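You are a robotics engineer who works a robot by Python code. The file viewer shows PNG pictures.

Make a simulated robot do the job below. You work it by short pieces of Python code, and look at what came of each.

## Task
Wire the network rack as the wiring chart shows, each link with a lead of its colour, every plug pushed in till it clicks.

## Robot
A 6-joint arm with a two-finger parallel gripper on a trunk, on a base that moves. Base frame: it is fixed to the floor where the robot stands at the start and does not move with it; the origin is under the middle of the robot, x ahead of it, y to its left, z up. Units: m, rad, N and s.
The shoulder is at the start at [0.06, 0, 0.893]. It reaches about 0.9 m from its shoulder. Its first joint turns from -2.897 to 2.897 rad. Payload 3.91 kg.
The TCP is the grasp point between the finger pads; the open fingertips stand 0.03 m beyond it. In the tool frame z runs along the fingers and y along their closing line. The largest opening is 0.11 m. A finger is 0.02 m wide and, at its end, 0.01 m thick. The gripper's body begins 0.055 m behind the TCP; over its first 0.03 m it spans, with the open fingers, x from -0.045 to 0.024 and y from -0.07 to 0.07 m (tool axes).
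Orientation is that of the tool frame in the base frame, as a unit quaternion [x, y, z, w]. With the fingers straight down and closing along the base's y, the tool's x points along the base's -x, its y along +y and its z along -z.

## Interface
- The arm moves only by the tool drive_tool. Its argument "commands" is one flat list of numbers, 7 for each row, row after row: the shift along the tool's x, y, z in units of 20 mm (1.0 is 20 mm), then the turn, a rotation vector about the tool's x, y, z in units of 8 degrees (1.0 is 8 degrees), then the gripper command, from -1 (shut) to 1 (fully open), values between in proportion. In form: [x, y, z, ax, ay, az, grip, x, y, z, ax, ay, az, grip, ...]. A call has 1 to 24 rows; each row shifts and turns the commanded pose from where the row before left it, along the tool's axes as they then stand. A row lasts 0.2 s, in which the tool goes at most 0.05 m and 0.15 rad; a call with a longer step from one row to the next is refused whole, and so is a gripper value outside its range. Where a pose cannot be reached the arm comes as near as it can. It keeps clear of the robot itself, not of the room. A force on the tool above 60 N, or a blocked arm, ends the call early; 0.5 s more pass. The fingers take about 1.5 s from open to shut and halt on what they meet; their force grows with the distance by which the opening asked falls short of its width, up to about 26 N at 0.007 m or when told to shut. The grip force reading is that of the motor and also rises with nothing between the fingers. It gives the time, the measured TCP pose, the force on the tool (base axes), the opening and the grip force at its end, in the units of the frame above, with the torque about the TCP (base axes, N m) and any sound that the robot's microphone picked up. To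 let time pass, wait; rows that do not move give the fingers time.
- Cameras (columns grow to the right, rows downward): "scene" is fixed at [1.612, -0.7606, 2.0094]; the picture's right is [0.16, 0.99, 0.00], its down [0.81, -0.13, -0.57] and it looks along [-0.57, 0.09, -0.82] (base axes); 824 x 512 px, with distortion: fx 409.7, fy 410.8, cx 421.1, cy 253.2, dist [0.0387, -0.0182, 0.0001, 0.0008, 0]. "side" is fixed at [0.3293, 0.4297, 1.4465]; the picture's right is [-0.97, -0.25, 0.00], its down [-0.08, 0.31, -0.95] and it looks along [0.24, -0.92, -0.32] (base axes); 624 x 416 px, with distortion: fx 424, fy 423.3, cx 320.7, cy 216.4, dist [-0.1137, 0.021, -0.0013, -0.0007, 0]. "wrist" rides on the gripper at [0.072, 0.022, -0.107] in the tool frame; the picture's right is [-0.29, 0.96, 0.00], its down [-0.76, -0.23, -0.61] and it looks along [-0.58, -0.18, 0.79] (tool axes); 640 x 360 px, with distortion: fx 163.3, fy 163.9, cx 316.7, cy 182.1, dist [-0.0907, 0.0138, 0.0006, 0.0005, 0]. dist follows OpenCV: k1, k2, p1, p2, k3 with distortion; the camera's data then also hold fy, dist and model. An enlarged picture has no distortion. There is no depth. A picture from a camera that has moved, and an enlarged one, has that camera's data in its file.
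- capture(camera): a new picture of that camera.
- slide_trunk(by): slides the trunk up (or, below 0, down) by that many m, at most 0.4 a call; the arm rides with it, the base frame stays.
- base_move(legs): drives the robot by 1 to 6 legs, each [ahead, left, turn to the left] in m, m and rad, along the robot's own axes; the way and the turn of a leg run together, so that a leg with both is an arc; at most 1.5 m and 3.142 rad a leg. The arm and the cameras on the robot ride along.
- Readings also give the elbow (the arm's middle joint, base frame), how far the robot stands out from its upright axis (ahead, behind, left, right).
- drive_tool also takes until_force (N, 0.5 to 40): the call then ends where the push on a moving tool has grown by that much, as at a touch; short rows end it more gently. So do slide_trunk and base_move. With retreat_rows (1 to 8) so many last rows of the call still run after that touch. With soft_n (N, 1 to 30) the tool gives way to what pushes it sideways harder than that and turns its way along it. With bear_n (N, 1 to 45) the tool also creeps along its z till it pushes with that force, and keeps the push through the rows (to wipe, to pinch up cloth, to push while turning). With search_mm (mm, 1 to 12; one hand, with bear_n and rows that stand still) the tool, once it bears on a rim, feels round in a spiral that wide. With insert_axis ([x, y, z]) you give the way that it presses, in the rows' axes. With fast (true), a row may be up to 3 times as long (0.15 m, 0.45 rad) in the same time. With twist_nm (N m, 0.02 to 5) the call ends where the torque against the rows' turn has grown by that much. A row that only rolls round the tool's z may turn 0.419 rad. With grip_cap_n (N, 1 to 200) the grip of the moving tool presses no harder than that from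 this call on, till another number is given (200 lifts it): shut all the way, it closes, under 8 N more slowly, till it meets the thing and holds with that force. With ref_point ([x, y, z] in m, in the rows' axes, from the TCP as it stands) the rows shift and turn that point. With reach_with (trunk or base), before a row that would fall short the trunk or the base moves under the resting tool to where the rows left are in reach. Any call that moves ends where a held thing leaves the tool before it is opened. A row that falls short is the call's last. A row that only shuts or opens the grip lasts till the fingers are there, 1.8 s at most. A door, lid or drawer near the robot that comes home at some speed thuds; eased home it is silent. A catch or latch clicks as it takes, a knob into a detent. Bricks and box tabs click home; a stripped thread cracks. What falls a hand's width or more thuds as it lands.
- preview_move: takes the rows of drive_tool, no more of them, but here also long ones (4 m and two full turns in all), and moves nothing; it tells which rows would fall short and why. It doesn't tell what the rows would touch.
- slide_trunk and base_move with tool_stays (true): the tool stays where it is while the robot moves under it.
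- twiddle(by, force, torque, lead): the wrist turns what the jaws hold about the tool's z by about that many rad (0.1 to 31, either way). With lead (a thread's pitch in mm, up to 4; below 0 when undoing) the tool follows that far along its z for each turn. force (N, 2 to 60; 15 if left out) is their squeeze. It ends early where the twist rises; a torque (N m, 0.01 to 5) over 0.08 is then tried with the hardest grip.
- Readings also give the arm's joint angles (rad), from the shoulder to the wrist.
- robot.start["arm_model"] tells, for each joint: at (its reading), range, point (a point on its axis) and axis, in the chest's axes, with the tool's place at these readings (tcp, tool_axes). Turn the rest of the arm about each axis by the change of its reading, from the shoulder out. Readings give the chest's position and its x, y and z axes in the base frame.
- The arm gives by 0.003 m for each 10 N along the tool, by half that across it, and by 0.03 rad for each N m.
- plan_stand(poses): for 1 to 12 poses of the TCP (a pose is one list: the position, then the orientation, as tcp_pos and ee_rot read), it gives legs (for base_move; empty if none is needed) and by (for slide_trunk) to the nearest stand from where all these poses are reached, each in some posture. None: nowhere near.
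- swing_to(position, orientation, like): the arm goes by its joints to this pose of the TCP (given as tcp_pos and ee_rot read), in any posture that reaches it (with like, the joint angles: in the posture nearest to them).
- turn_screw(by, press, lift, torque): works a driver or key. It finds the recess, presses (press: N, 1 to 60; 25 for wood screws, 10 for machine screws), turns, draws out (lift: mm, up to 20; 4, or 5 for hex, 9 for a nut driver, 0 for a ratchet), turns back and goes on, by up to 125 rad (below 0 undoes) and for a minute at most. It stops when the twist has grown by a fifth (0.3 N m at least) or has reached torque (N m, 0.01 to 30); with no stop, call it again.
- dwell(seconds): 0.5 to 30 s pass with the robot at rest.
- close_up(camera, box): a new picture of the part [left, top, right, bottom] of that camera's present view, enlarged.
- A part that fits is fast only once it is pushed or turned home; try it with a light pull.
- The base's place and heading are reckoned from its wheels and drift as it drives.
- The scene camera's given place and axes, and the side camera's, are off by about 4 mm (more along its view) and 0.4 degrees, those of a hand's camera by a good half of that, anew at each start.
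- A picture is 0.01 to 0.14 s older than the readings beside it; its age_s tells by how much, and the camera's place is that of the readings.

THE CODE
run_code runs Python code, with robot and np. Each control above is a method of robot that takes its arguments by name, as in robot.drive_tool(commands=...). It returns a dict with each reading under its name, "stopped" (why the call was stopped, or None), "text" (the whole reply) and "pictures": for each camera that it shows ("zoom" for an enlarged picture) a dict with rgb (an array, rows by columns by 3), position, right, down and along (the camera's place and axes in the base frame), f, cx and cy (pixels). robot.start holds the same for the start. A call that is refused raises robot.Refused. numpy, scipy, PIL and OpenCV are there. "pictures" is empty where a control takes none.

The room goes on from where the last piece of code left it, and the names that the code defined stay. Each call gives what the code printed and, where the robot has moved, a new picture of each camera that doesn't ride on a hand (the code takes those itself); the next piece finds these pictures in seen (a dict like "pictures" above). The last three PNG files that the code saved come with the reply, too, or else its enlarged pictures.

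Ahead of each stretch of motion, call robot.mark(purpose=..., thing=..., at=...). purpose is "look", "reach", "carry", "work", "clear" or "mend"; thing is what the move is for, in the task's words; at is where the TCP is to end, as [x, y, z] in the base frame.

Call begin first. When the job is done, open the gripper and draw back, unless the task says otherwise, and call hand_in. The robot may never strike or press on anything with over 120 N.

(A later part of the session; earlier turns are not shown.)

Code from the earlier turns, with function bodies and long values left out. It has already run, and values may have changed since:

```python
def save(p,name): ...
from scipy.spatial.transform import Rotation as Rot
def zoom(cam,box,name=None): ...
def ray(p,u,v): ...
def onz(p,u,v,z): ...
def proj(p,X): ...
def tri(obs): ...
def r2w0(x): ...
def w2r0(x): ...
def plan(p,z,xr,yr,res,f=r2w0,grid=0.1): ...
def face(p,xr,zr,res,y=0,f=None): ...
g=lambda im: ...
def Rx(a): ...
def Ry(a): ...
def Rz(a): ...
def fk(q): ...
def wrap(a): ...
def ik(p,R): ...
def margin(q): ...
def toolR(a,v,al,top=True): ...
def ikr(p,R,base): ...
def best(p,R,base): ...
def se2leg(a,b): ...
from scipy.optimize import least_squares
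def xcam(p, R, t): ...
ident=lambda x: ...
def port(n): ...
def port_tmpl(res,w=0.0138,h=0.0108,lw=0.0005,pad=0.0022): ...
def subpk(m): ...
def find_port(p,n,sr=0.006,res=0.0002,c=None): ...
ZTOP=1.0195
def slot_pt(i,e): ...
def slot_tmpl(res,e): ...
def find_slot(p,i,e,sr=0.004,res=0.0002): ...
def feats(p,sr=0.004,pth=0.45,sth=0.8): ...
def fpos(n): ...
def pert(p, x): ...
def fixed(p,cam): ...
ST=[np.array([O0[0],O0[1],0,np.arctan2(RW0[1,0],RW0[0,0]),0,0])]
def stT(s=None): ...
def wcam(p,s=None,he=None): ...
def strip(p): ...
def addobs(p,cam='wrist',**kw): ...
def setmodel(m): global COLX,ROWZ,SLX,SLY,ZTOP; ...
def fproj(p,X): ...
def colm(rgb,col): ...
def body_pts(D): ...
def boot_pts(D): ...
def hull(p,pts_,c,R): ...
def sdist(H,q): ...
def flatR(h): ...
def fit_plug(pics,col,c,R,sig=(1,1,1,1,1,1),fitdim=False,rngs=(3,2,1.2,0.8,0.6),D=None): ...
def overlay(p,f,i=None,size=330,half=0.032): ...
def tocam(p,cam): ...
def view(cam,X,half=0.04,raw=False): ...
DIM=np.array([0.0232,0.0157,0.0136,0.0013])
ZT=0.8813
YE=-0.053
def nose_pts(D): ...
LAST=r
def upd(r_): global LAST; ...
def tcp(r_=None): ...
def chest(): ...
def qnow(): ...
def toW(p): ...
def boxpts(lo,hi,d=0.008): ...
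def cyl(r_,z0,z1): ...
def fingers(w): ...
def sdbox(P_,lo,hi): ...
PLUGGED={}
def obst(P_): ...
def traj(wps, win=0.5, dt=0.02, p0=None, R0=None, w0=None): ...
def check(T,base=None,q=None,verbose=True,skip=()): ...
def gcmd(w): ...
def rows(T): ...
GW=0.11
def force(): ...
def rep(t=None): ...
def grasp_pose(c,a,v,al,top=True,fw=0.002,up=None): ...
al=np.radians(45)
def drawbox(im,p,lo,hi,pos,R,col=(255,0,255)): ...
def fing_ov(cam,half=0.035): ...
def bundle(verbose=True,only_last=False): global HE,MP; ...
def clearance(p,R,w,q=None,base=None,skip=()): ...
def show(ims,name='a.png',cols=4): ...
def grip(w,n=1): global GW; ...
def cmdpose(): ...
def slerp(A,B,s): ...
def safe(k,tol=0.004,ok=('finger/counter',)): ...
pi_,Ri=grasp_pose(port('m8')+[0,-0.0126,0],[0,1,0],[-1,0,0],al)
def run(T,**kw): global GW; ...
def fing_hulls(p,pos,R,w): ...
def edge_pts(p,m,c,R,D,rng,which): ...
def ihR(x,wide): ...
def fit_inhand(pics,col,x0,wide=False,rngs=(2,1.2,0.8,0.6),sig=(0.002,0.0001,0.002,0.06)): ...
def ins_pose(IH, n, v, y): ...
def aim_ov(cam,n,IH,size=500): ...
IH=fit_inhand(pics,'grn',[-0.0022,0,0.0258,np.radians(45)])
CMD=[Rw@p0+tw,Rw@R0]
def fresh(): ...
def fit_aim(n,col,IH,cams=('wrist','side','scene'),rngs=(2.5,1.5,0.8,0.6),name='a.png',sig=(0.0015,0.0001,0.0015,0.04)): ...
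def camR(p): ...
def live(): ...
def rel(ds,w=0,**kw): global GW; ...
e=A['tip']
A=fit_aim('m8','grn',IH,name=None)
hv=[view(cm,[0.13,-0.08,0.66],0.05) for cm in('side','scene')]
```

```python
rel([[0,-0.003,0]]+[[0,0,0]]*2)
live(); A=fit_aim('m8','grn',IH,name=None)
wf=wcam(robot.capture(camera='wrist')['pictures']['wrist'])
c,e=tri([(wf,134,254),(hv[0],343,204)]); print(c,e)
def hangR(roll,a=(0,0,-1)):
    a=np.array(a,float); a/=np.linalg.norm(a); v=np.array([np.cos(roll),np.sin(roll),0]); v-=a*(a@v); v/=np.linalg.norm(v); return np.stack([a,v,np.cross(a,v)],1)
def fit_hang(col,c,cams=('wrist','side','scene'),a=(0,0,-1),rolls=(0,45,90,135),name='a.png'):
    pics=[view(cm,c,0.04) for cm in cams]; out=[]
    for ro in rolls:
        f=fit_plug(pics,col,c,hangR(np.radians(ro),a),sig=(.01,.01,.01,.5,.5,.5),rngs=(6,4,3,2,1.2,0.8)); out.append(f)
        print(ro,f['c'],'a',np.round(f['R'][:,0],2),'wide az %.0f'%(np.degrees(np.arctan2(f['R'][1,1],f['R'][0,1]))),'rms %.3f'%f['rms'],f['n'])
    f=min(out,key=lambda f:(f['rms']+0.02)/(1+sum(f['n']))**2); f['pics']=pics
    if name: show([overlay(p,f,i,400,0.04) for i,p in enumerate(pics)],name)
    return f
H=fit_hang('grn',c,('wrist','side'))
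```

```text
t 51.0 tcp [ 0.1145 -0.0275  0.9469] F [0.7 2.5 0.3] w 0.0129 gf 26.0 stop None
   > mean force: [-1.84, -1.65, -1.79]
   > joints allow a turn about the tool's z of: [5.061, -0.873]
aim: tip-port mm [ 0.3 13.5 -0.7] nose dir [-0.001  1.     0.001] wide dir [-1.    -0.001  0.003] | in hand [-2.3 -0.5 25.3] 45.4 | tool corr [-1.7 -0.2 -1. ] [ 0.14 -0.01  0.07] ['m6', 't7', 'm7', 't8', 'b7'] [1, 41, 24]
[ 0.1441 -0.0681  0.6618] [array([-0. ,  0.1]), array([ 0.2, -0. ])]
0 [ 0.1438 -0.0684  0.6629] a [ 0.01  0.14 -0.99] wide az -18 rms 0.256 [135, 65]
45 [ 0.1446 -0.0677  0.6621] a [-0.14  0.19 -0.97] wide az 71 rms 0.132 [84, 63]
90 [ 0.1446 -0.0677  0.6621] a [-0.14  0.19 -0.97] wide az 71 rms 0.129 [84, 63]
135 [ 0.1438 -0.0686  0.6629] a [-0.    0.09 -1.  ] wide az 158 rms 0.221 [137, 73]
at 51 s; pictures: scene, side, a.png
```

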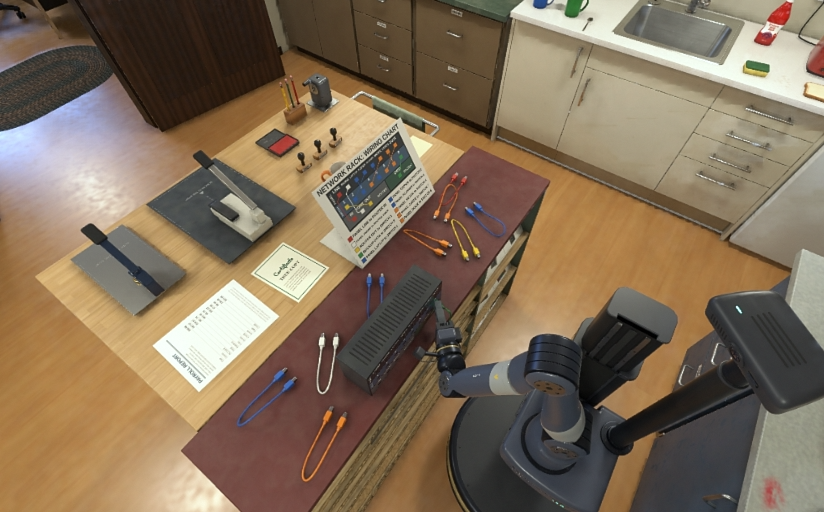

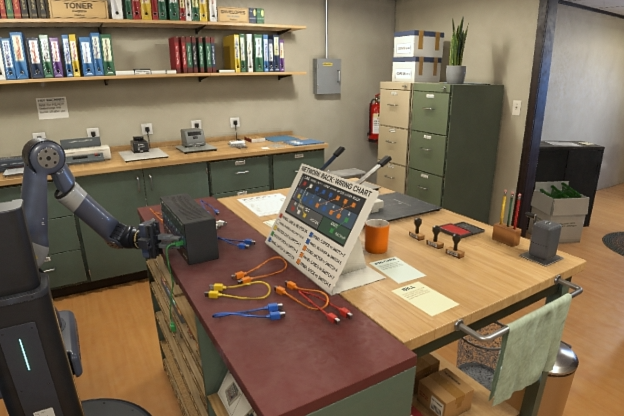

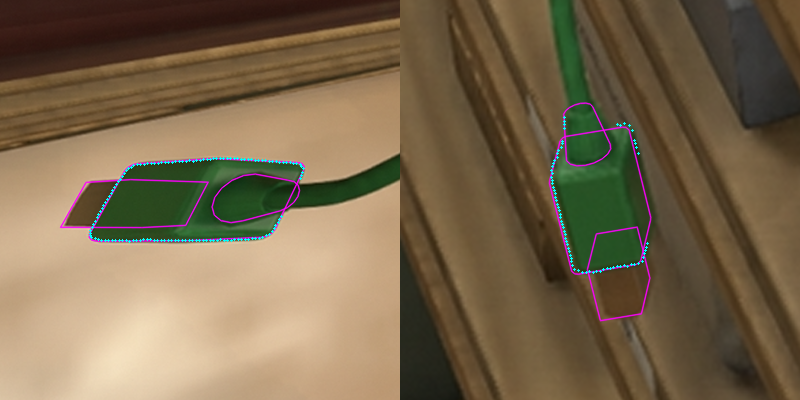

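```python
PLUGGED['m8']='grn'
def fit_plug(pics,col,c,R,sig=(1,1,1,1,1,1),fitdim=False,rngs=(3,2,1.2,0.8,0.6),osig=0.0007,mask=None):
    D=DIM; c0=np.array(c,float);R0=R; ms=[colm(p['rgb'],col).astype('f4') for p in pics]; n=len(pics); x=np.zeros(6+3*n); sig=np.array(sig,float)
    os_=np.repeat([1e-5 if np.linalg.norm(p['position']-c0)<0.6 or n==1 else osig for p in pics],3)
    def st(x,i=None): return c0+x[:3]+(0 if i is None else x[6+3*i:9+3*i]),Rot.from_rotvec(x[3:6]).as_matrix()@R0
    for rng in rngs:
        E=[[edge_pts(p,m,*st(x,i),D,rng,k) for k in(0,1)] for i,(p,m) in enumerate(zip(pics,ms))]
        if mask:
            for i,p in enumerate(pics):
                pxmm=p['f']/((c0-p['position'])@p['along'])*0.001; FH=fing_hulls(p,*tcp(),LAST['gripper_width'])
                E[i]=[e[np.min([sdist(H_,e) for H_ in FH],0)>0.9*pxmm] if len(e) else e for e in E[i]]
        def res_(x):
            o=[]
            for i,(p,e) in enumerate(zip(pics,E)):
                c,R=st(x,i); pxmm=p['f']/((c-p['position'])@p['along'])*0.001
                for k,f in enumerate((body_pts,boot_pts)):
                    if len(e[k]): o.append(sdist(hull(p,f(D),c,R),e[k])/pxmm/(0.2 if k==0 else 0.5))
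            return np.concatenate(o+[x[:6]/sig,x[6:]/os_])
        s=least_squares(res_,x,loss='soft_l1',x_scale=np.r_[[1e-3]*3,[0.05]*3,[1e-3]*(3*n)],max_nfev=12); x=s.x
    c,R=st(x); r_=s.fun[:-len(x)]
    return dict(c=c,R=R,D=D,E=E,rms=float(np.sqrt(np.mean(np.minimum(r_**2,9)))*0.2) if len(r_) else 9,n=[len(e[0]) for e in E],cs=[st(x,i)[0] for i in range(n)])
def ovs(f,pics,size=400,half=0.04,gam=True): return [overlay(dict(p,rgb=g(p['rgb']) if gam else p['rgb']),dict(f,c=f['cs'][i]),i,size,half) for i,p in enumerate(pics)]
def fit_hang(col,c,cams=('wrist','side','scene'),a=(0,0,-1),rolls=(0,45,90,135),name='a.png',mask=None):
    pics=[view(cm,c,0.04) for cm in cams]; out=[]
    for ro in rolls:
        f=fit_plug(pics,col,c,hangR(np.radians(ro),a),sig=(.01,.01,.01,.5,.5,.5),rngs=(6,4,2.5,1.5,1.0),mask=mask); f['pics']=pics; f['az']=np.degrees(np.arctan2(f['R'][1,1],f['R'][0,1])); out.append(f)
    out.sort(key=lambda f:(f['rms']+0.05)/(1+sum(f['n']))**2); f=out[0]; alt=[o for o in out if abs(np.sin(np.radians(o['az']-f['az'])))>0.6][:1]
    for o in [f]+alt: print('hang',o['c'],'a',np.round(o['R'][:,0],2),'wide az %.0f'%o['az'],'rms %.3f'%o['rms'],o['n'])
    if name: show(sum([ovs(o,pics,400,0.032) for o in [f]+alt],[]),name,len(pics))
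    f['alt']=alt; return f
H=fit_hang('grn',c,('wrist','side'))
for bz in(0.75,0.893,1.0,1.1):
    b=chest()[:3]+(bz,); az=np.radians(70); v=-np.array([np.cos(az),np.sin(az),0])
    pa,Ra=grasp_pose(H['c'],[0,0,-1],v,al,up=0); pb,Rb=grasp_pose(port('b7')+[0,-0.012,0],[0,1,0],[0,0,1],al,up=0)
    print(bz,'now',ikr(*tcp(),b)[0],'\n  grasp',ikr(pa,Ra,b),'\n  ins',ikr(pb,Rb,b))
```

```text
hang [ 0.1436 -0.0687  0.6632] a [ 0.   0.1 -1. ] wide az -23 rms 0.180 [137, 84]
hang [ 0.1585 -0.0703  0.633 ] a [-0.3   0.22 -0.93] wide az 69 rms 0.330 [142, 62]
0.75 now [ 1.2984  0.0948  1.9034 -1.7941  1.1123 -2.6614] 
  grasp [array([ 1.7309,  0.2316,  2.2503, -2.2912,  0.1762,  2.4323]), array([ 1.7309,  0.2316,  2.2503,  0.8504, -0.1762, -0.7093])] 
  ins [array([ 1.7313, -0.0512,  1.6591,  0.166 ,  0.7618,  2.9059]), array([ 1.7313, -0.0512,  1.6591, -2.9756, -0.7618, -0.2357])]
0.893 now [ 1.2984  0.4251  2.0818 -1.9894  1.2768 -2.1422] 
  grasp [array([ 1.7309,  0.8148,  2.2608, -2.9406,  0.7206,  3.123 ]), array([ 1.7309,  0.8148,  2.2608,  0.201 , -0.7206, -0.0186])] 
  ins [array([1.7313, 0.0996, 1.9755, 0.3846, 0.3089, 2.6585]), array([ 1.7313,  0.0996,  1.9755, -2.757 , -0.3089, -0.4831])]
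1.0 now [ 1.2984  0.7796  2.0844 -2.0602  1.4348 -1.814 ] 
  grasp [array([ 1.7309,  1.228 ,  2.114 , -2.9826,  0.9829, -3.097 ]), array([ 1.7309,  1.228 ,  2.114 ,  0.159 , -0.9829,  0.0446])] 
  ins [array([1.7313, 0.3604, 2.1093, 2.3197, 0.1564, 0.7007]), array([ 1.7313,  0.3604,  2.1093, -0.8219, -0.1564, -2.4409])]
1.1 now [ 1.2984  1.1201  1.9824 -2.0769  1.5491 -1.6039] 
  grasp [array([ 1.7309,  1.5434,  1.894 , -2.9914,  1.0771, -3.0799]), array([ 1.7309,  1.5434,  1.894 ,  0.1502, -1.0771,  0.0617])] 
  ins [array([1.7313, 0.6969, 2.1306, 2.8908, 0.4776, 0.1086]), array([ 1.7313,  0.6969,  2.1306, -0.2508, -0.4776, -3.0329])]
at 51 s; pictures: a.png
```

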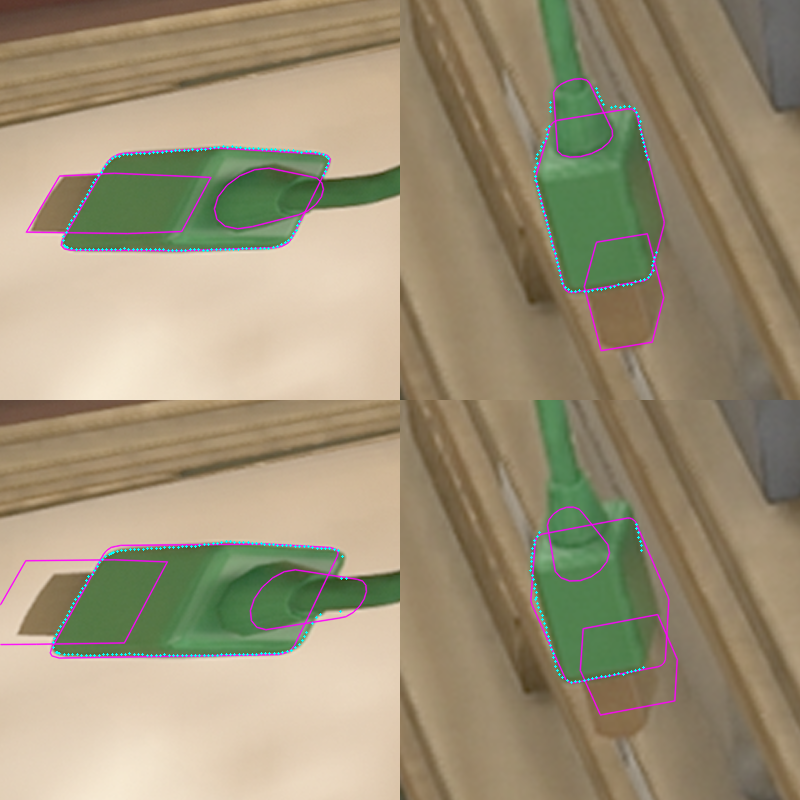

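```python
def fkr(q,base):
    p,R=fk(q)[:2]; B=Rz(base[2]); return B@p+[base[0],base[1],base[3]],B@R
def jway(q0,q1,pos,ws,v,base=None,n=24,s0=0.,s1=1.,om=0.66):
    # waypoints whose orientation follows a straight joint path while the TCP follows the given polyline
    base=base or chest(); pos=np.array(pos,float); L=np.r_[0,np.cumsum(np.linalg.norm(np.diff(pos,axis=0),axis=1))]; L/=L[-1]; out=[]; q=np.array(q0,float)
    for s in np.arange(1,n+1)/n:
        p=np.array([np.interp(s,L,c_) for c_ in pos.T]); u=np.clip((s-s0)/(s1-s0),0,1); q[3:]=q0[3:]+(q1[3:]-q0[3:])*u
        r_=least_squares(lambda a:fkr(np.r_[a,q[3:]],base)[0]-p,q[:3]); q[:3]=r_.x
        out.append((p,fkr(q,base)[1],np.interp(s,[0,1],ws),v,om))
    return out
def prev(T):
    T=[(*cmdpose(),0)]+list(T[1:]) if CMD else T
    while len(T)>25: T=T[:1]+T[2::2] if len(T)%2 else T[:1]+T[1::2]
    return robot.preview_move(commands=[float(v) for a in rows(T) for v in a])
b=chest(); az=np.radians(67); a_=H['R'][:,0]; v=-np.array([np.cos(az),np.sin(az),0]); v-=a_*(a_@v); v/=np.linalg.norm(v)
pa,Ra=grasp_pose(H['c'],a_,v,al,up=0); p0,R0=tcp(); back=p0+[-0.02,-0.035,0]; pre=pa-Ra[:,2]*0.05
qa=ikr(pre,Ra,b)[1]; qb=min(ikr(back,R0,b),key=lambda s:np.abs(s-qnow()).sum())
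T=traj([(back,R0,0.03,0.08)]+jway(qb,qa,[back,[0.08,-0.16,0.88],pre],(0.03,0.05),0.2),w0=0.03); k=check(T); print(np.round(k['Qs'],2))
pv=prev(T); print(pv)
```

```text
rows 43 limit margin 0.20 max dq 0.18 min|j5| 0.02 q end [ 1.65  0.76  2.42  0.28 -0.91  0.06] 
  clear [((-0.0006, 0), 'finger/rack'), ((0.0073, 0), 'finger/plug m8'), ((0.0121, 1), 'body/counter'), ((0.0207, 9), 'finger/counter'), ((0.0264, 0), 'cam/rack')]
[[ 1.3   0.43  2.08 -1.99  1.28 -2.14]
 [ 1.29  0.42  2.09 -1.98  1.28 -2.14]
 [ 1.27  0.41  2.11 -1.97  1.3  -2.14]
 [ 1.23  0.39  2.14 -1.93  1.32 -2.13]
 [ 1.2   0.37  2.16 -1.89  1.32 -2.11]
 [ 1.18  0.33  2.17 -1.84  1.28 -2.06]
 [ 1.17  0.29  2.18 -1.78  1.22 -2.01]
 [ 1.17  0.25  2.19 -1.72  1.16 -1.95]
 [ 1.17  0.21  2.2  -1.67  1.1  -1.89]
 [ 1.18  0.17  2.2  -1.61  1.05 -1.84]
 [ 1.19  0.14  2.21 -1.56  0.99 -1.79]
 [ 1.2   0.1   2.22 -1.51  0.94 -1.73]
 [ 1.21  0.07  2.23 -1.46  0.88 -1.68]
 [ 1.23  0.03  2.24 -1.4   0.83 -1.63]
 [ 1.25  0.    2.25 -1.35  0.78 -1.58]
 [ 1.27 -0.03  2.26 -1.3   0.72 -1.52]
 [ 1.3  -0.05  2.28 -1.25  0.67 -1.47]
 [ 1.33 -0.08  2.29 -1.19  0.61 -1.42]
 [ 1.36 -0.11  2.31 -1.14  0.56 -1.36]
 [ 1.39 -0.13  2.33 -1.09  0.5  -1.31]
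 [ 1.42 -0.14  2.35 -1.04  0.45 -1.26]
 [ 1.46 -0.14  2.36 -0.99  0.4  -1.2 ]
 [ 1.5  -0.13  2.36 -0.94  0.34 -1.15]
 [ 1.53 -0.11  2.36 -0.89  0.29 -1.1 ]
 [ 1.57 -0.08  2.37 -0.84  0.24 -1.05]
 [ 1.61 -0.06  2.37 -0.79  0.19 -1.  ]
 [ 1.64 -0.03  2.38 -0.75  0.13 -0.94]
 [ 1.67 -0.    2.39 -0.7   0.08 -0.88]
 [ 1.7   0.03  2.39 -0.7   0.02 -0.77]
 [ 1.72  0.06  2.4  -0.52 -0.03 -0.85]
 [ 1.75  0.1   2.41 -0.5  -0.09 -0.76]
 [ 1.76  0.14  2.42 -0.45 -0.14 -0.7 ]
 [ 1.78  0.18  2.42 -0.4  -0.2  -0.64]
 [ 1.79  0.22  2.43 -0.34 -0.26 -0.58]
 [ 1.8   0.27  2.44 -0.29 -0.32 -0.52]
 [ 1.8   0.32  2.44 -0.22 -0.39 -0.46]
 [ 1.79  0.37  2.45 -0.16 -0.46 -0.39]
 [ 1.78  0.43  2.45 -0.09 -0.53 -0.32]
 [ 1.77  0.49  2.45 -0.02 -0.6  -0.25]
 [ 1.75  0.55  2.45  0.05 -0.68 -0.17]
 [ 1.72  0.62  2.44  0.13 -0.76 -0.09]
 [ 1.69  0.7   2.43  0.21 -0.84 -0.01]
 [ 1.66  0.74  2.42  0.26 -0.9   0.04]
 [ 1.65  0.76  2.42  0.28 -0.91  0.06]]
{'stopped': None, 'text': "would fall short: row 15, 16 (row 15: the arm can't take that pose from this posture; short by 0.006 m and 0.087 rad; another posture of the arm reaches the last pose; with reach_with the robot looks for a place from which the rows are in reach)", 'would fall short': "row 15, 16 (row 15: the arm can't take that pose from this posture; short by 0.006 m and 0.087 rad; another posture of the arm reaches the last pose; with reach_with the robot looks for a place from which the rows are in reach)", 'pictures': {}}
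at 51 s; pictures: scene, side
```

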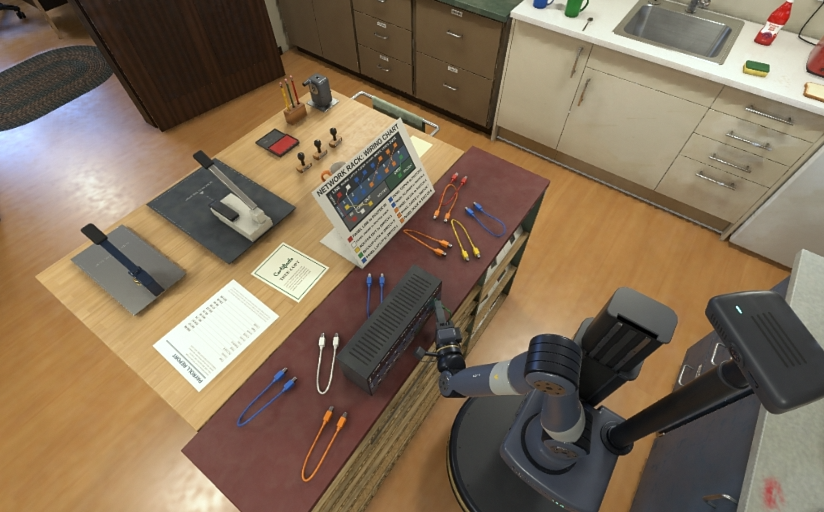

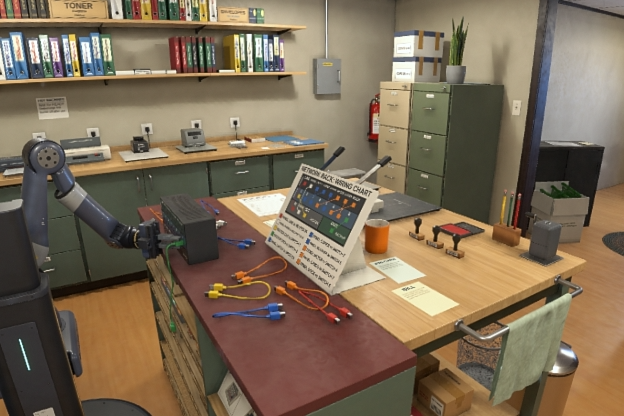

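```python
def hang_pose(c,a,az,al,top=True,back=0.0):
    a=np.array(a,float); a/=np.linalg.norm(a); v=-np.array([np.cos(az),np.sin(az),0]); v-=a*(a@v); v/=np.linalg.norm(v)
    p,R=grasp_pose(c,a,v,al,top,up=0); return p-R[:,2]*back,R
np.set_printoptions(precision=2)
for bz in(0.65,0.78,0.893,1.0):
  for dx in(-0.35,-0.2,-0.08,0.08,0.2,0.35):
    b=(dx+0.06,-0.46,np.pi,bz); o=[]
    poses=[grasp_pose([0,-0.012,0.96],[0,1,0],[-1,0,0],al),grasp_pose([0,-0.012,0.96],[0,1,0],[1,0,0],al),hang_pose([0.01,-0.068,0.68],[0,0.1,-1],np.radians(70),al),grasp_pose([0,-0.012,0.93],[0,1,0],[0,0,1],al,up=0)]
    for p,R in poses:
        s=ikr(p,R,b); o.append(str(s[0][3:])+'%5.2f'%margin(s[0]) if s else '-')
    print(bz,dx,' L',o[0],' R',o[1],' hang',o[2],' top',o[3])
np.set_printoptions(precision=4)
```

```text
0.65 -0.35  L [-1.91  0.22 -2.79] 0.21  R [ 1.64  1.85 -2.9 ] 0.11  hang [ 1.    0.56 -1.3 ] 0.35  top [0.59 1.44 2.34] 0.40
0.65 -0.2  L [-1.66  0.67 -3.03]-0.03  R [1.57 1.7  3.13]-0.13  hang [ 0.81  0.3  -0.93] 0.63  top [0.44 1.25 2.53] 0.47
0.65 -0.08  L [-1.61  1.08 -3.06]-0.06  R [1.58 1.5  3.07]-0.07  hang [-0.55  0.25  0.69] 0.51  top [0.21 1.15 2.86] 0.15
0.65 0.08  L [-1.58  1.5  -3.07]-0.07  R [1.61 1.08 3.06]-0.06  hang [-1.07  0.72  1.61] 0.59  top [-0.21  1.15 -2.86] 0.14
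0.65 0.2  L [-1.57  1.7  -3.13]-0.13  R [1.65 0.67 3.03]-0.03  hang [-1.04  0.97  1.78] 0.81  top [-0.44  1.25 -2.53] 0.47
0.65 0.35  L [-1.64  1.85  2.9 ] 0.10  R [1.91 0.23 2.8 ] 0.21  hang [-0.95  1.19  1.81] 0.82  top [-0.59  1.44 -2.34] 0.57
0.78 -0.35  L [-2.71  0.52 -1.95] 0.16  R [1.53 1.85 3.  ] 0.00  hang [ 1.68  0.47 -2.08] 0.35  top [0.66 1.11 2.09] 0.40
0.78 -0.2  L [-2.11  0.81 -2.43] 0.57  R [1.53 1.69 2.77] 0.23  hang [ 2.48  0.36 -2.66] 0.35  top [0.54 0.91 2.32] 0.68
0.78 -0.08  L [-1.82  1.14 -2.6 ] 0.41  R [1.6  1.51 2.69] 0.32  hang [-2.78  0.38  2.96] 0.04  top [0.28 0.77 2.74] 0.26
0.78 0.08  L [-1.6   1.51 -2.68] 0.32  R [1.82 1.14 2.6 ] 0.41  hang [-1.75  0.62  2.46] 0.43  top [-0.28  0.77 -2.74] 0.26
0.78 0.2  L [-1.53  1.69 -2.77] 0.23  R [2.11 0.81 2.43] 0.57  hang [-1.37  0.81  2.3 ] 0.67  top [-0.54  0.91 -2.32] 0.68
0.78 0.35  L [-1.53  1.85 -3.  ] 0.00  R [2.7  0.52 1.96] 0.16  hang [-1.1   1.02  2.13] 0.87  top [-0.66  1.11 -2.09] 0.90
0.893 -0.35  L [-2.86  0.87 -1.75]-0.00  R [1.46 1.83 2.74] 0.17  hang [ 2.17  0.57 -2.64] 0.35  top [0.8  0.87 1.84] 0.40
0.893 -0.2  L [-2.36  1.07 -2.02] 0.51  R [1.49 1.67 2.48] 0.34  hang [ 2.81  0.73 -3.03]-0.03  top [0.76 0.63 2.02] 0.68
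0.893 -0.08  L [-1.97  1.27 -2.18] 0.57  R [1.62 1.52 2.35] 0.49  hang [-2.97  0.86 -3.1 ]-0.10  top [0.47 0.43 2.51] 0.49
0.893 0.08  L [-1.62  1.52 -2.35] 0.49  R [1.96 1.27 2.19] 0.58  hang [-2.22  0.8   3.06]-0.06  top [-0.47  0.43 -2.51] 0.49
0.893 0.2  L [-1.49  1.67 -2.48] 0.34  R [2.36 1.07 2.02] 0.51  hang [-1.7   0.79  2.77] 0.23  top [-0.76  0.63 -2.02] 0.90
0.893 0.35  L [-1.46  1.83 -2.74] 0.18  R [2.86 0.87 1.76] 0.00  hang [-1.25  0.92  2.4 ] 0.60  top [-0.8   0.87 -1.84] 1.14
1.0 -0.35  L [-2.91  1.18 -1.66]-0.05  R [1.41 1.81 2.55] 0.20  hang [ 2.37  0.7  -2.89] 0.11  top [1.03 0.7  1.52] 0.40
1.0 -0.2  L [-2.45  1.35 -1.75] 0.41  R [1.47 1.65 2.25] 0.36  hang [ 2.87  0.97 -3.13]-0.13  top [1.26 0.44 1.45] 0.68
1.0 -0.08  L [-2.04  1.43 -1.84] 0.56  R [1.63 1.54 2.06] 0.47  hang [-3.    1.13 -3.05]-0.13  top [1.51 0.19 1.44] 0.59
1.0 0.08  L [-1.63  1.54 -2.06] 0.47  R [2.04 1.43 1.85] 0.56  hang [-2.37  0.98 -2.97] 0.03  top [-1.51  0.19 -1.44] 0.59
1.0 0.2  L [-1.47  1.65 -2.25] 0.36  R [2.45 1.35 1.75] 0.41  hang [-1.9   0.84  3.06]-0.06  top [-1.26  0.44 -1.45] 0.76
1.0 0.35  L [-1.41  1.81 -2.55] 0.20  R [2.91 1.18 1.66]-0.05  hang [-1.38  0.88  2.6 ] 0.40  top [-1.03  0.69 -1.52] 1.11
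at 51 s; pictures: none, as the robot has not moved
```

```python
def q7(q): return [float(v) for v in (q[0],q[1],0,q[2],q[3],q[4],q[5])]
def swingT(q1,w,q0=None,base=None,n=30):
    q0=qnow() if q0 is None else q0; base=base or chest(); return [(*fkr(q0+(q1-q0)*s,base),w) for s in np.linspace(0,1,n)],[q0+(q1-q0)*s for s in np.linspace(0,1,n)]
def swingcheck(q1,w,q0=None,base=None):
    base=base or chest(); T,Qs=swingT(q1,w,q0,base); worst={}
    for i,((p,R,_),q) in enumerate(zip(T,Qs)):
        for k_,d in clearance(p,R,w,q,base).items():
            if d<worst.get(k_,(9,))[0]: worst[k_]=(round(d,3),i)
    print('swing',sorted([(v,k_) for k_,v in worst.items()])[:4]); print(np.round([t[0]+t[1][:,2]*0.03 for t in T[::4]],3)); return min(v[0] for v in worst.values())
def swing(p,R,q):
    Rw,tw=stT(); r_=upd(robot.swing_to(position=toW(p),orientation=[float(v) for v in Rot.from_matrix(Rw@R).as_quat()],like=q7(q))); rep((p,R)); CMD[:]=[] if r_['stopped'] else [Rw@p+tw,Rw@R]; print('  q',qnow())
p0,R0=tcp(); CMD=[]; back=p0+[-0.03,-0.05,0]
pre,Ra=hang_pose(H['c'],H['R'][:,0],np.radians(67),al,back=0.055); qa=ikr(pre,Ra,b:=chest())[1]; qb=ikr(back,R0,b)[0]
T=traj([(p0+[-0.012,-0.012,0],R0,0.028,0.05),(back,R0,0.05,0.12)],w0=0.028,win=0.3); k=check(T)
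swingcheck(qa,0.05,qb); print(pre,qa)
```

```text
rows 5 limit margin 0.46 max dq 0.06 min|j5| 1.28 q end [ 1.14  0.36  2.19 -1.86  1.38 -2.13] 
  clear [((-0.0006, 0), 'finger/rack'), ((0.0063, 0), 'finger/plug m8'), ((0.0121, 1), 'body/counter'), ((0.0264, 0), 'cam/rack'), ((0.0306, 4), 'finger/counter')]
swing [((0.005, 1), 'finger/counter'), ((0.025, 1), 'finger/plug m8'), ((0.041, 6), 'cam/counter'), ((0.048, 0), 'body/counter')]
[[ 0.107 -0.057  0.948]
 [ 0.132 -0.098  0.829]
 [ 0.117 -0.155  0.736]
 [ 0.072 -0.195  0.677]
 [ 0.026 -0.199  0.651]
 [ 0.008 -0.17   0.649]
 [ 0.035 -0.129  0.663]
 [ 0.106 -0.108  0.688]]
[ 0.1199 -0.1295  0.7156] [ 1.6469  0.7456  2.4333  0.2844 -0.9131  0.0619]
at 51 s; pictures: none, as the robot has not moved
```

```python
W=jway(qb,qa,[back,[0.08,-0.17,0.88],pre],(0.05,0.05),0.2,om=0.7)
T=traj([(p0+[-0.012,-0.012,0],R0,0.028,0.05),(back,R0,0.04,0.12)]+W[:12],w0=0.028,win=0.3); k=check(T)
cl=swingcheck(qa,0.05,k['q'])
if safe(k,ok=('finger/rack',)) and cl>0.02:
    robot.mark(purpose='clear',thing='green plug in SWITCH 8',at=toW(back))
    grip(0.028); 
    robot.mark(purpose='reach',thing='green lead, second plug',at=toW(pre))
    run(T); print(qnow())
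    if not LAST['stopped'] and swingcheck(qa,0.05)>0.02: swing(pre,Ra,qa)
    save(robot.capture(camera='wrist')['pictures']['wrist'],'a.png')
```

```text
rows 24 limit margin 0.27 max dq 0.06 min|j5| 0.23 q end [ 1.58 -0.1   2.39 -0.79  0.23 -1.03] 
  clear [((-0.0006, 0), 'finger/rack'), ((0.0063, 0), 'finger/plug m8'), ((0.0121, 1), 'body/counter'), ((0.0215, 7), 'finger/counter'), ((0.0264, 0), 'cam/rack')]
swing [((0.03, 16), 'finger/counter'), ((0.071, 13), 'body/counter'), ((0.116, 4), 'finger/rack'), ((0.123, 0), 'finger/plug m8')]
[[ 0.092 -0.144  0.829]
 [ 0.067 -0.135  0.803]
 [ 0.05  -0.125  0.782]
 [ 0.044 -0.114  0.764]
 [ 0.048 -0.104  0.748]
 [ 0.064 -0.098  0.732]
 [ 0.088 -0.097  0.715]
 [ 0.12  -0.105  0.7  ]]
t 51.8 tcp [ 0.1143 -0.0298  0.9461] F [ 0.7  0.7 -0.5] w 0.0277 gf 0.1 stop None
   > mean force: [-0.59, -0.84, -0.34]
   > joints allow a turn about the tool's z of: [5.061, -0.873]
t 57.1 tcp [ 0.0862 -0.1645  0.8521] F [ 0.   0.4 -0. ] w 0.0502 gf 0.0 stop None | err mm [-0.6 -1.3 -0.1] deg [ 0.25 -0.17 -0.39]
   > joints allow a turn about the tool's z of: [4.014, -2.094]
[ 1.56  -0.099  2.391 -0.852  0.25  -0.949]
swing [((0.032, 18), 'finger/counter'), ((0.073, 21), 'body/counter'), ((0.12, 2), 'finger/rack'), ((0.126, 0), 'finger/plug m8')]
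[[ 0.09  -0.146  0.829]
 [ 0.063 -0.138  0.801]
 [ 0.045 -0.129  0.78 ]
 [ 0.038 -0.118  0.763]
 [ 0.042 -0.107  0.746]
 [ 0.059 -0.1    0.731]
 [ 0.085 -0.098  0.715]
 [ 0.119 -0.105  0.7  ]]
t 59.4 tcp [ 0.121  -0.1292  0.7153] F [ 0.2  0.2 -0.2] w 0.0502 gf 0.0 stop None | err mm [ 1.1  0.3 -0.2] deg [-0.23  0.15 -0.09]
  q [ 1.642  0.742  2.433  0.288 -0.906  0.061]
at 59 s; pictures: scene, side, a.png
```

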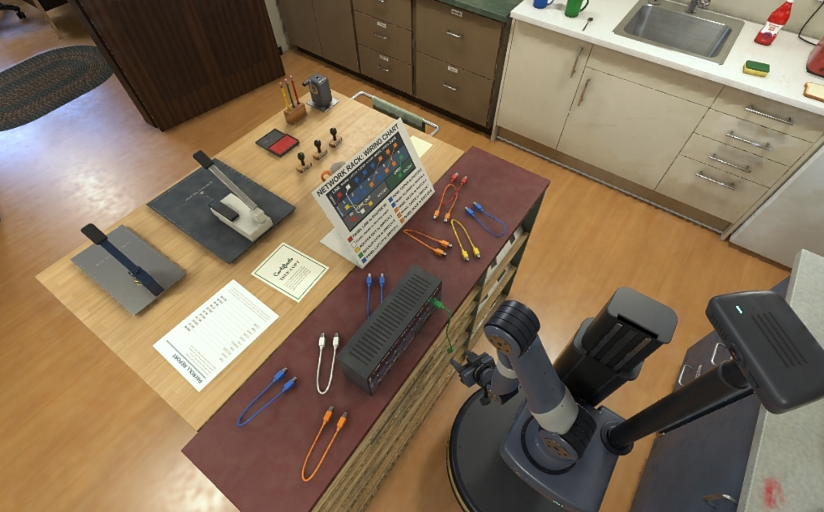

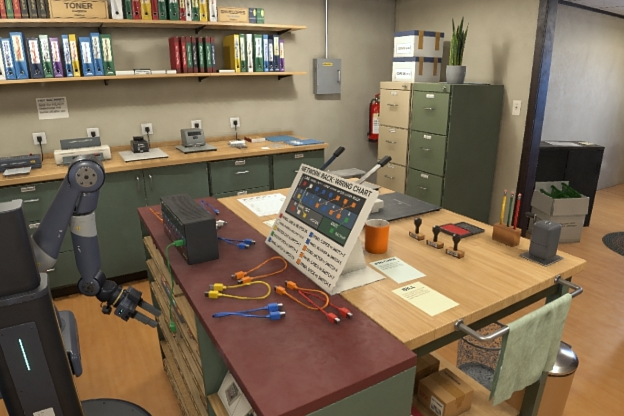

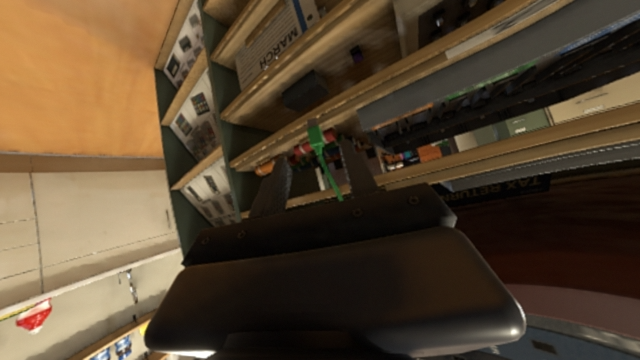

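```python
def base_to(x,y,stay=False,h=np.pi):
    b=chest(); leg=se2leg((b[0],b[1],b[2]),(x,y,h)); 
    if abs(leg[2])<0.03: leg=se2leg((b[0],b[1],b[2]),(x,y,b[2]))
    r_=upd(robot.base_move(legs=[leg],tool_stays=True) if stay else robot.base_move(legs=[leg])); CMD[:]=[]; ST.append(ST[-1].copy()); rep(); print('  base',np.round(chest(),3),'q',qnow())
base_to(0.38,-0.46,True)
live(); Hf=fit_hang('grn',H['c'],('side','scene'),H['R'][:,0],(-23,),name='b.png')
Hw=fit_hang('grn',H['c'],('wrist',),H['R'][:,0],(-23,),name='a.png',mask=True)
```

```text
t 65.2 tcp [ 0.1153 -0.1324  0.7164] F [0.7 0.1 0.3] w 0.0502 gf 0.1 stop None
  base [ 0.378 -0.461 -3.139  0.893] q [ 0.618  0.777  2.028  1.616 -0.84  -0.401]
hang [ 0.1426 -0.0671  0.6622] a [-0.02  0.11 -0.99] wide az -23 rms 0.203 [77, 89]
hang [ 0.1431 -0.0689  0.6621] a [ 0.    0.1  -0.99] wide az -22 rms 0.086 [98]
at 65 s; pictures: scene, side, b.png, a.png
```

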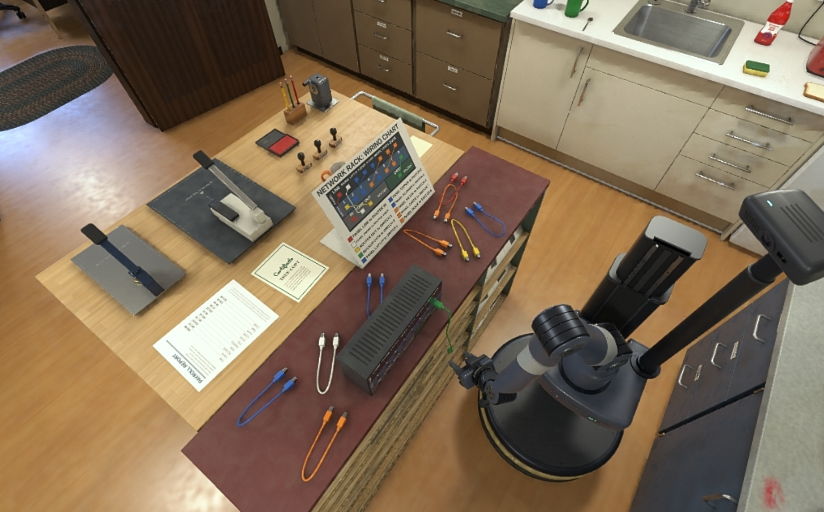

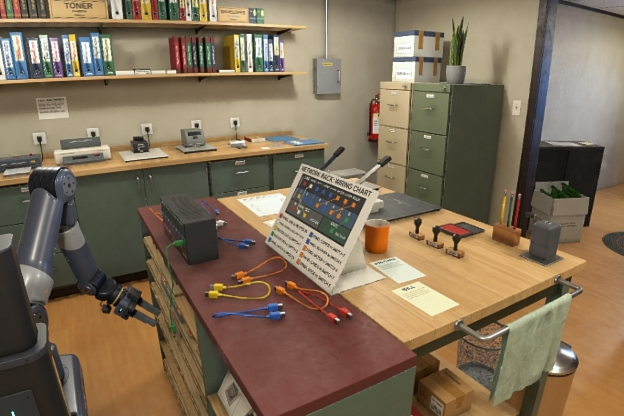

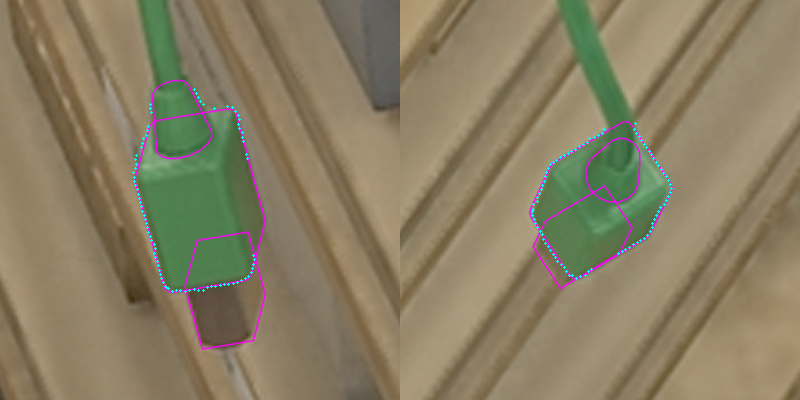

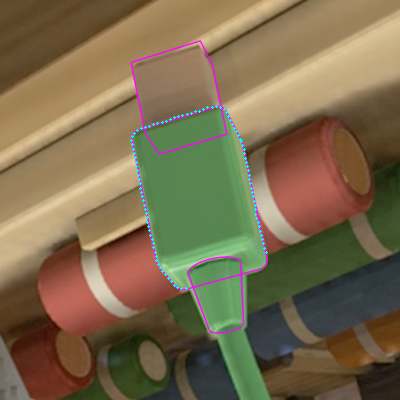

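```python
for uv in[(218,0),(277,414)]:
    o,d=ray(hv[0],*uv); print([o+d*(x-o[0])/d[0] for x in(-0.545,-0.5)])
def obst(P_):
    o={'counter':np.minimum(sdbox(P_,(-0.545,YE,ZT-0.03),(0.86,1.3,ZT)),sdbox(P_,(-0.545,YS,0),(0.86,1.3,ZT))),'rack':sdbox(P_,(-0.17,0,ZT-0.01),(0.17,0.101,ZTOP)),'chart':sdbox((P_-[0,0.274,ZT])@Rx(-np.radians(29)),(0.125,0,0),(0.56,0.15,0.31)),'desk things':sdbox(P_,(-0.5,0.5,0),(0.9,1.3,1.15)),'cabinet':sdbox(P_,(-2,-2,0),(1.05,-0.83,0.95))}
    for n in PLUGGED:
        c=port(n); o['plug '+n]=np.minimum(sdbox(P_,c+[-0.008,-0.024,-0.0075],c+[0.008,0,0.0062]),sdbox(P_,c+[-0.0035,-0.034,-0.004],c+[0.0035,0,0.003]))
    return o
YS=-0.04
al2=np.radians(45)
pa,Ra=hang_pose([0.1431,-0.0685,0.6621],Hw['R'][:,0],np.radians(68),al2)
T=traj([(pa-Ra[:,2]*0.02,Ra,0.034,0.07),(pa,Ra,0.032,0.04)],win=0.3); k=check(T)
```

```text
[array([-0.545 , -0.0308,  0.454 ]), array([-0.5   , -0.0365,  0.4772])]
[array([-0.545 , -0.0324,  0.031 ]), array([-0.5   , -0.0381,  0.0641])]
rows 7 limit margin 0.64 max dq 0.06 min|j5| 0.81 q end [ 0.75  0.91  1.98  1.39 -0.81 -0.29] 
  clear [((0.0128, 7), 'finger/counter'), ((0.0555, 7), 'body/counter'), ((0.1412, 7), 'cam/counter'), ((0.1453, 7), 'forearm/counter'), ((0.1551, 7), 'body/rack')]
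at 65 s; pictures: none, as the robot has not moved
```

```python
robot.mark(purpose='reach',thing='green lead, second plug',at=toW(pa))
run(T,until_force=6)
if not LAST['stopped']:
    grip(0); p,R=live(); x0=np.r_[R.T@(np.array([0.1431,-0.0685,0.6621])-p),al2]; print(x0); x0[1]=0
    c=p+R@x0[:3]; pics=[view(cm,c,0.03) for cm in('wrist','side','scene')]; IH=fit_inhand(pics,'grn',x0,True,rngs=(3,2,1.2,0.8),sig=(0.003,0.0002,0.003,0.1)); show([g(i) for i in IH['ims']])
```

```text
t 68.7 tcp [ 0.1364 -0.0904  0.6804] F [ 0.8 -0.1  0.4] w 0.0326 gf 0.1 stop None | err mm [ 1.4 -0.3  1.3] deg [ 0.09 -0.12 -0.03]
   > joints allow a turn about the tool's z of: [3.142, -2.618]
t 69.5 tcp [ 0.1364 -0.0908  0.6806] F [ 0.6 -0.2  0.2] w 0.0150 gf 26.1 stop None
   > mean force: [0.15, 0.03, -0.02]
   > joints allow a turn about the tool's z of: [3.142, -2.618]
[-0.0004 -0.      0.0293  0.7854]
in hand mm [-0.42 -0.18 30.35] deg 45.2 cam offsets [ 0.  -0.  -0.  -0.   0.4  0.9 -0.4  1.4  0. ] [30, 41, 39]
at 70 s; pictures: scene, side, a.png
```

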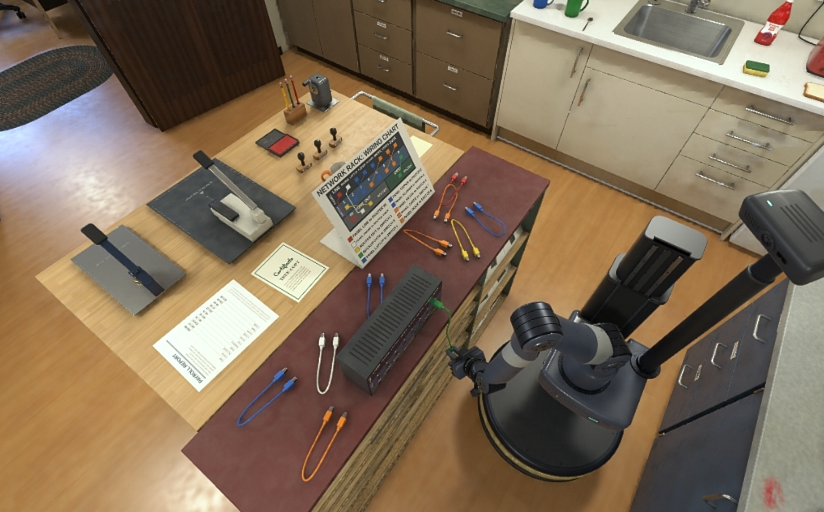

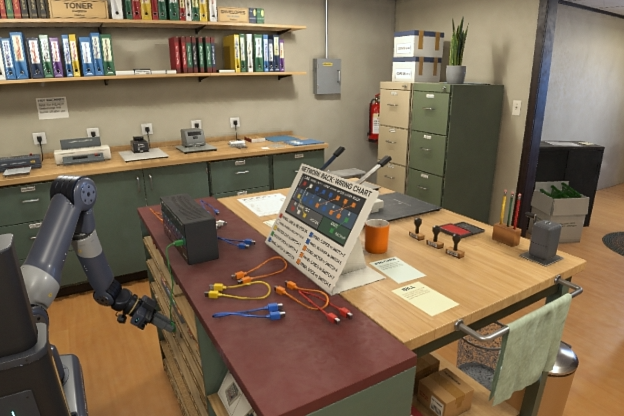

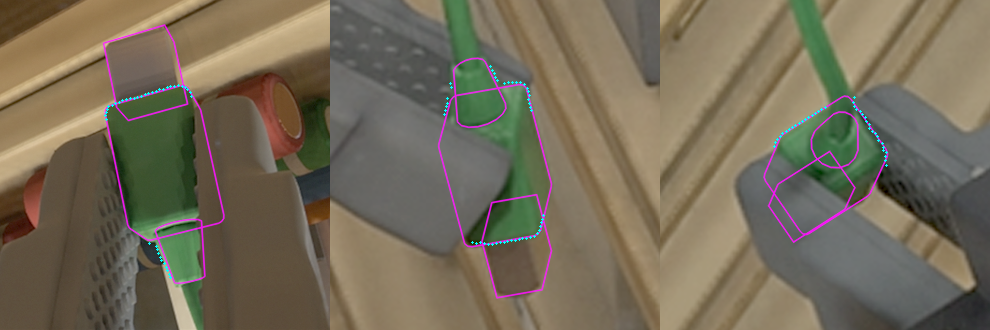

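```python
BIAS=np.array([0.0003,0,-0.0007]); VU=[0,0,1]
def plan_second(IH,n,v,gap=0.010,xm=None):
    b=chest(); pp,Ri=ins_pose(IH,n,v,-0.0251-gap); pp=pp+BIAS; p0,R0=tcp(); mid=pp+[0,-0.055,0.005]
    q1=ikr(mid,Ri,b)[1]; st=p0+[0,-0.025,0.035]; q0=min(ikr(st,R0,b),key=lambda s:np.abs(s-qnow()).sum())
    W=jway(q0,q1,[st,[(st[0]+mid[0])/2 if xm is None else xm,-0.16,(st[2]+mid[2])/2+0.02],mid+[0,-0.02,0],mid],(0,0),0.16,om=0.7)
    return traj([(st,R0,0,0.1)]+W+[(pp,Ri,0,0.07)],win=0.4),pp,Ri
T,pp,Ri=plan_second(IH,'b7',VU); k=check(T)
if safe(k):
    robot.mark(purpose='carry',thing='green lead, second plug to BACKUP DATA',at=toW(pp+[0,0.023,0]))
    run(T); live(); A=fit_aim('b7','grn',IH,rngs=(4,2.5,1.5,0.8)); save(A['pv'],'b.png'); save(view('side',[0.11,-0.06,0.9],0.1),'c.png')
```

```text
rows 30 limit margin 0.52 max dq 0.09 min|j5| 0.63 q end [ 0.87  0.25  1.81  2.26 -0.63  1.32] 
  clear [((0.015, 30), 'finger/counter'), ((0.0262, 30), 'finger/plug m8'), ((0.0279, 30), 'finger/rack'), ((0.0532, 30), 'body/plug m8'), ((0.0556, 0), 'body/counter')]
t 76.4 tcp [ 0.0962 -0.0605  0.9271] F [-0.  -0.4  0.3] w 0.0151 gf 26.1 stop None | err mm [ 0.9 -4.3  2.4] deg [ 0.36 -0.25  0.12]
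   > joints allow a turn about the tool's z of: [1.571, -4.189]
aim: tip-port mm [ -1.2 -10.9   3.2] nose dir [-0.     1.     0.008] wide dir [1.    0.    0.005] | in hand [ 0.3 -0.1 29.9] 45.3 | tool corr [-1.7  0.4  2. ] [-0.01 -0.03 -0.02] ['m6', 'm7', 'b7'] [31, 50, 60]
at 76 s; pictures: scene, side, a.png, b.png, c.png
```

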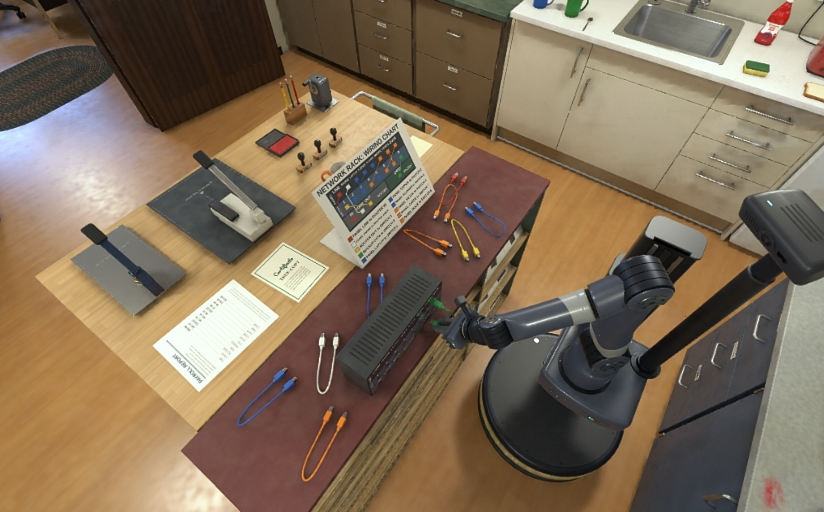

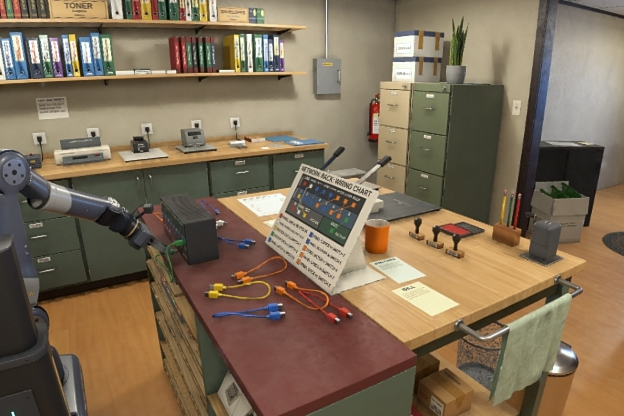

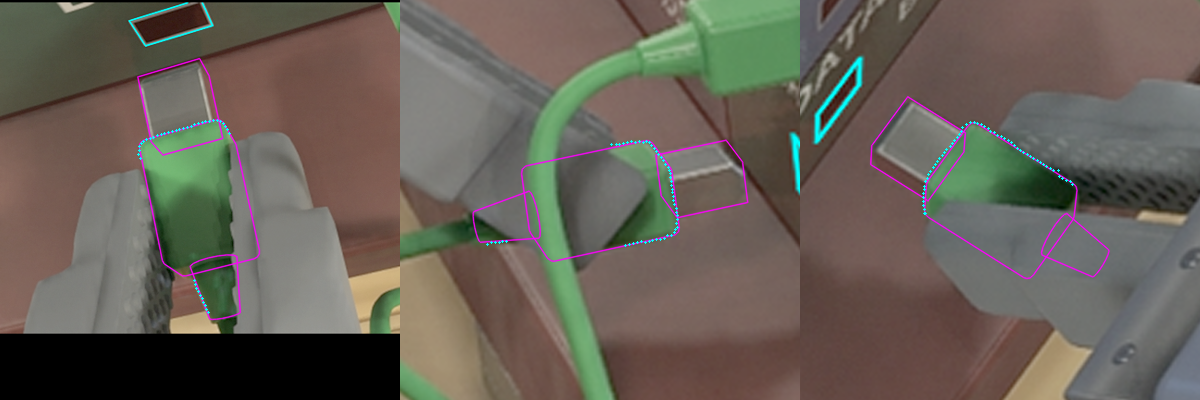

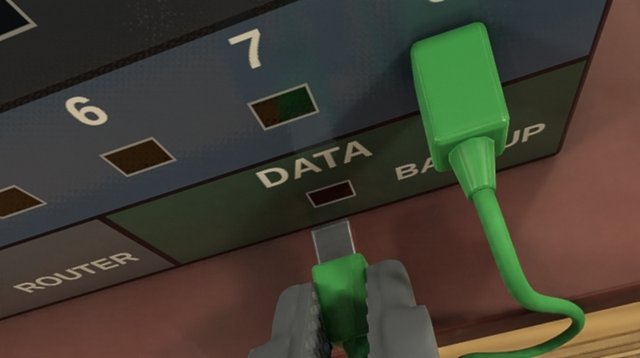

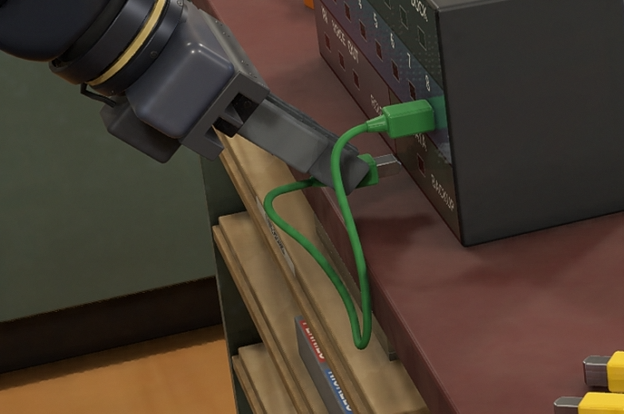

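```python
def heard(): return [l for l in LAST['text'].split('\n') if 'heard' in l]
def push(A,n,col,extra=0.0055):
    e=A['tip']-BIAS; gap=-e[1]-0.001; adv=max(0,gap-0.003); m=max(2,int(np.ceil(max(adv/0.004,np.hypot(e[0],e[2])/0.002))))
    tot=gap-adv+0.0145+extra; k=int(np.ceil(tot/0.002))
    robot.mark(purpose='work',thing='push the plug into '+NAME[n],at=toW(tcp()[0]+[-e[0],gap+0.0145,-e[2]]))
    rel([[-e[0]/m,adv/m,-e[2]/m]]*m+[[0,tot/k,0]]*k,until_force=24)
    return any('snap' in l or 'click' in l for l in heard())
def pull(target=3.5):
    F=force()[1]; d=(target-F)/2.4*0.001; rel([[0,-d/2,0]]*2+[[0,0,0]]*2)
NAME={**{'t%d'%(i+1):'PANEL '+s for i,s in enumerate('LINE PHONE LAPTOP COPIER SCANNER METER CARDS DOCK'.split())},**{'m%d'%i:'SWITCH %d'%i for i in range(1,9)},'b1':'ROUTER IN','b2':'ROUTER VOICE','b3':'ROUTER OUT','b7':'BACKUP DATA'}
def rep(t=None):
    p,R=tcp(); s='t %.1f tcp %s F %s w %.4f gf %.1f'%(LAST['time'],np.round(p,4),np.round(force(),1),LAST['gripper_width'],LAST['grip_force'])
    if LAST.get('mean force') is not None: s+=' meanF %s'%np.round(stT()[0].T@np.array(LAST['mean force']),1)
    if t is not None: s+=' | err mm %s deg %s'%(np.round((p-t[0])*1000,1),np.round(np.degrees(Rot.from_matrix(R@t[1].T).as_rotvec()),2))
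    print(s)
    for l in LAST['text'].split('\n'):
        if not l.startswith(('time','tcp_pos','ee_rot','contact_force','wrist_torque','gripper_width','grip_force','joint','elbow','trunk travel','robot x','stands out','chest','mean force')): print('   >',l)
addobs(A['pv']['raw'],pth=0.42); bundle(only_last=True)
ok=push(A,'b7','grn')
if ok: pull()
live(); A=fit_aim('b7','grn',IH)
```

```text
HE [ 0.003  -0.0016  0.0002 -0.0021 -0.0007 -0.0037] MP [0.0379 0.9916 0.9475 0.9035 0.1398 0.02   0.0802 1.0198 0.0001] 
ST [ 1.1771 -0.7139 -0.0017  2.4103  0.0001  0.0003] rms mm [0.14]
t 79.6 tcp [ 0.0954 -0.0339  0.9254] F [ -3.2 -15.9   2.9] w 0.0151 gf 26.4
   > heard: snap
t 80.5 tcp [ 0.0956 -0.0332  0.9239] F [-4.1  1.9  3.9] w 0.0151 gf 25.4 meanF [-4.2  1.   4. ]
aim: tip-port mm [ 0.5 13.9  0.4] nose dir [0.001 0.999 0.035] wide dir [ 1.    -0.001 -0.002] | in hand [ 0.2 -0.2 30. ] 46.5 | tool corr [-0.4  0.2  1.1] [ 0.16 -0.23 -0.05] ['m6', 'm7'] [6, 21, 33]
at 81 s; pictures: scene, side, a.png
```

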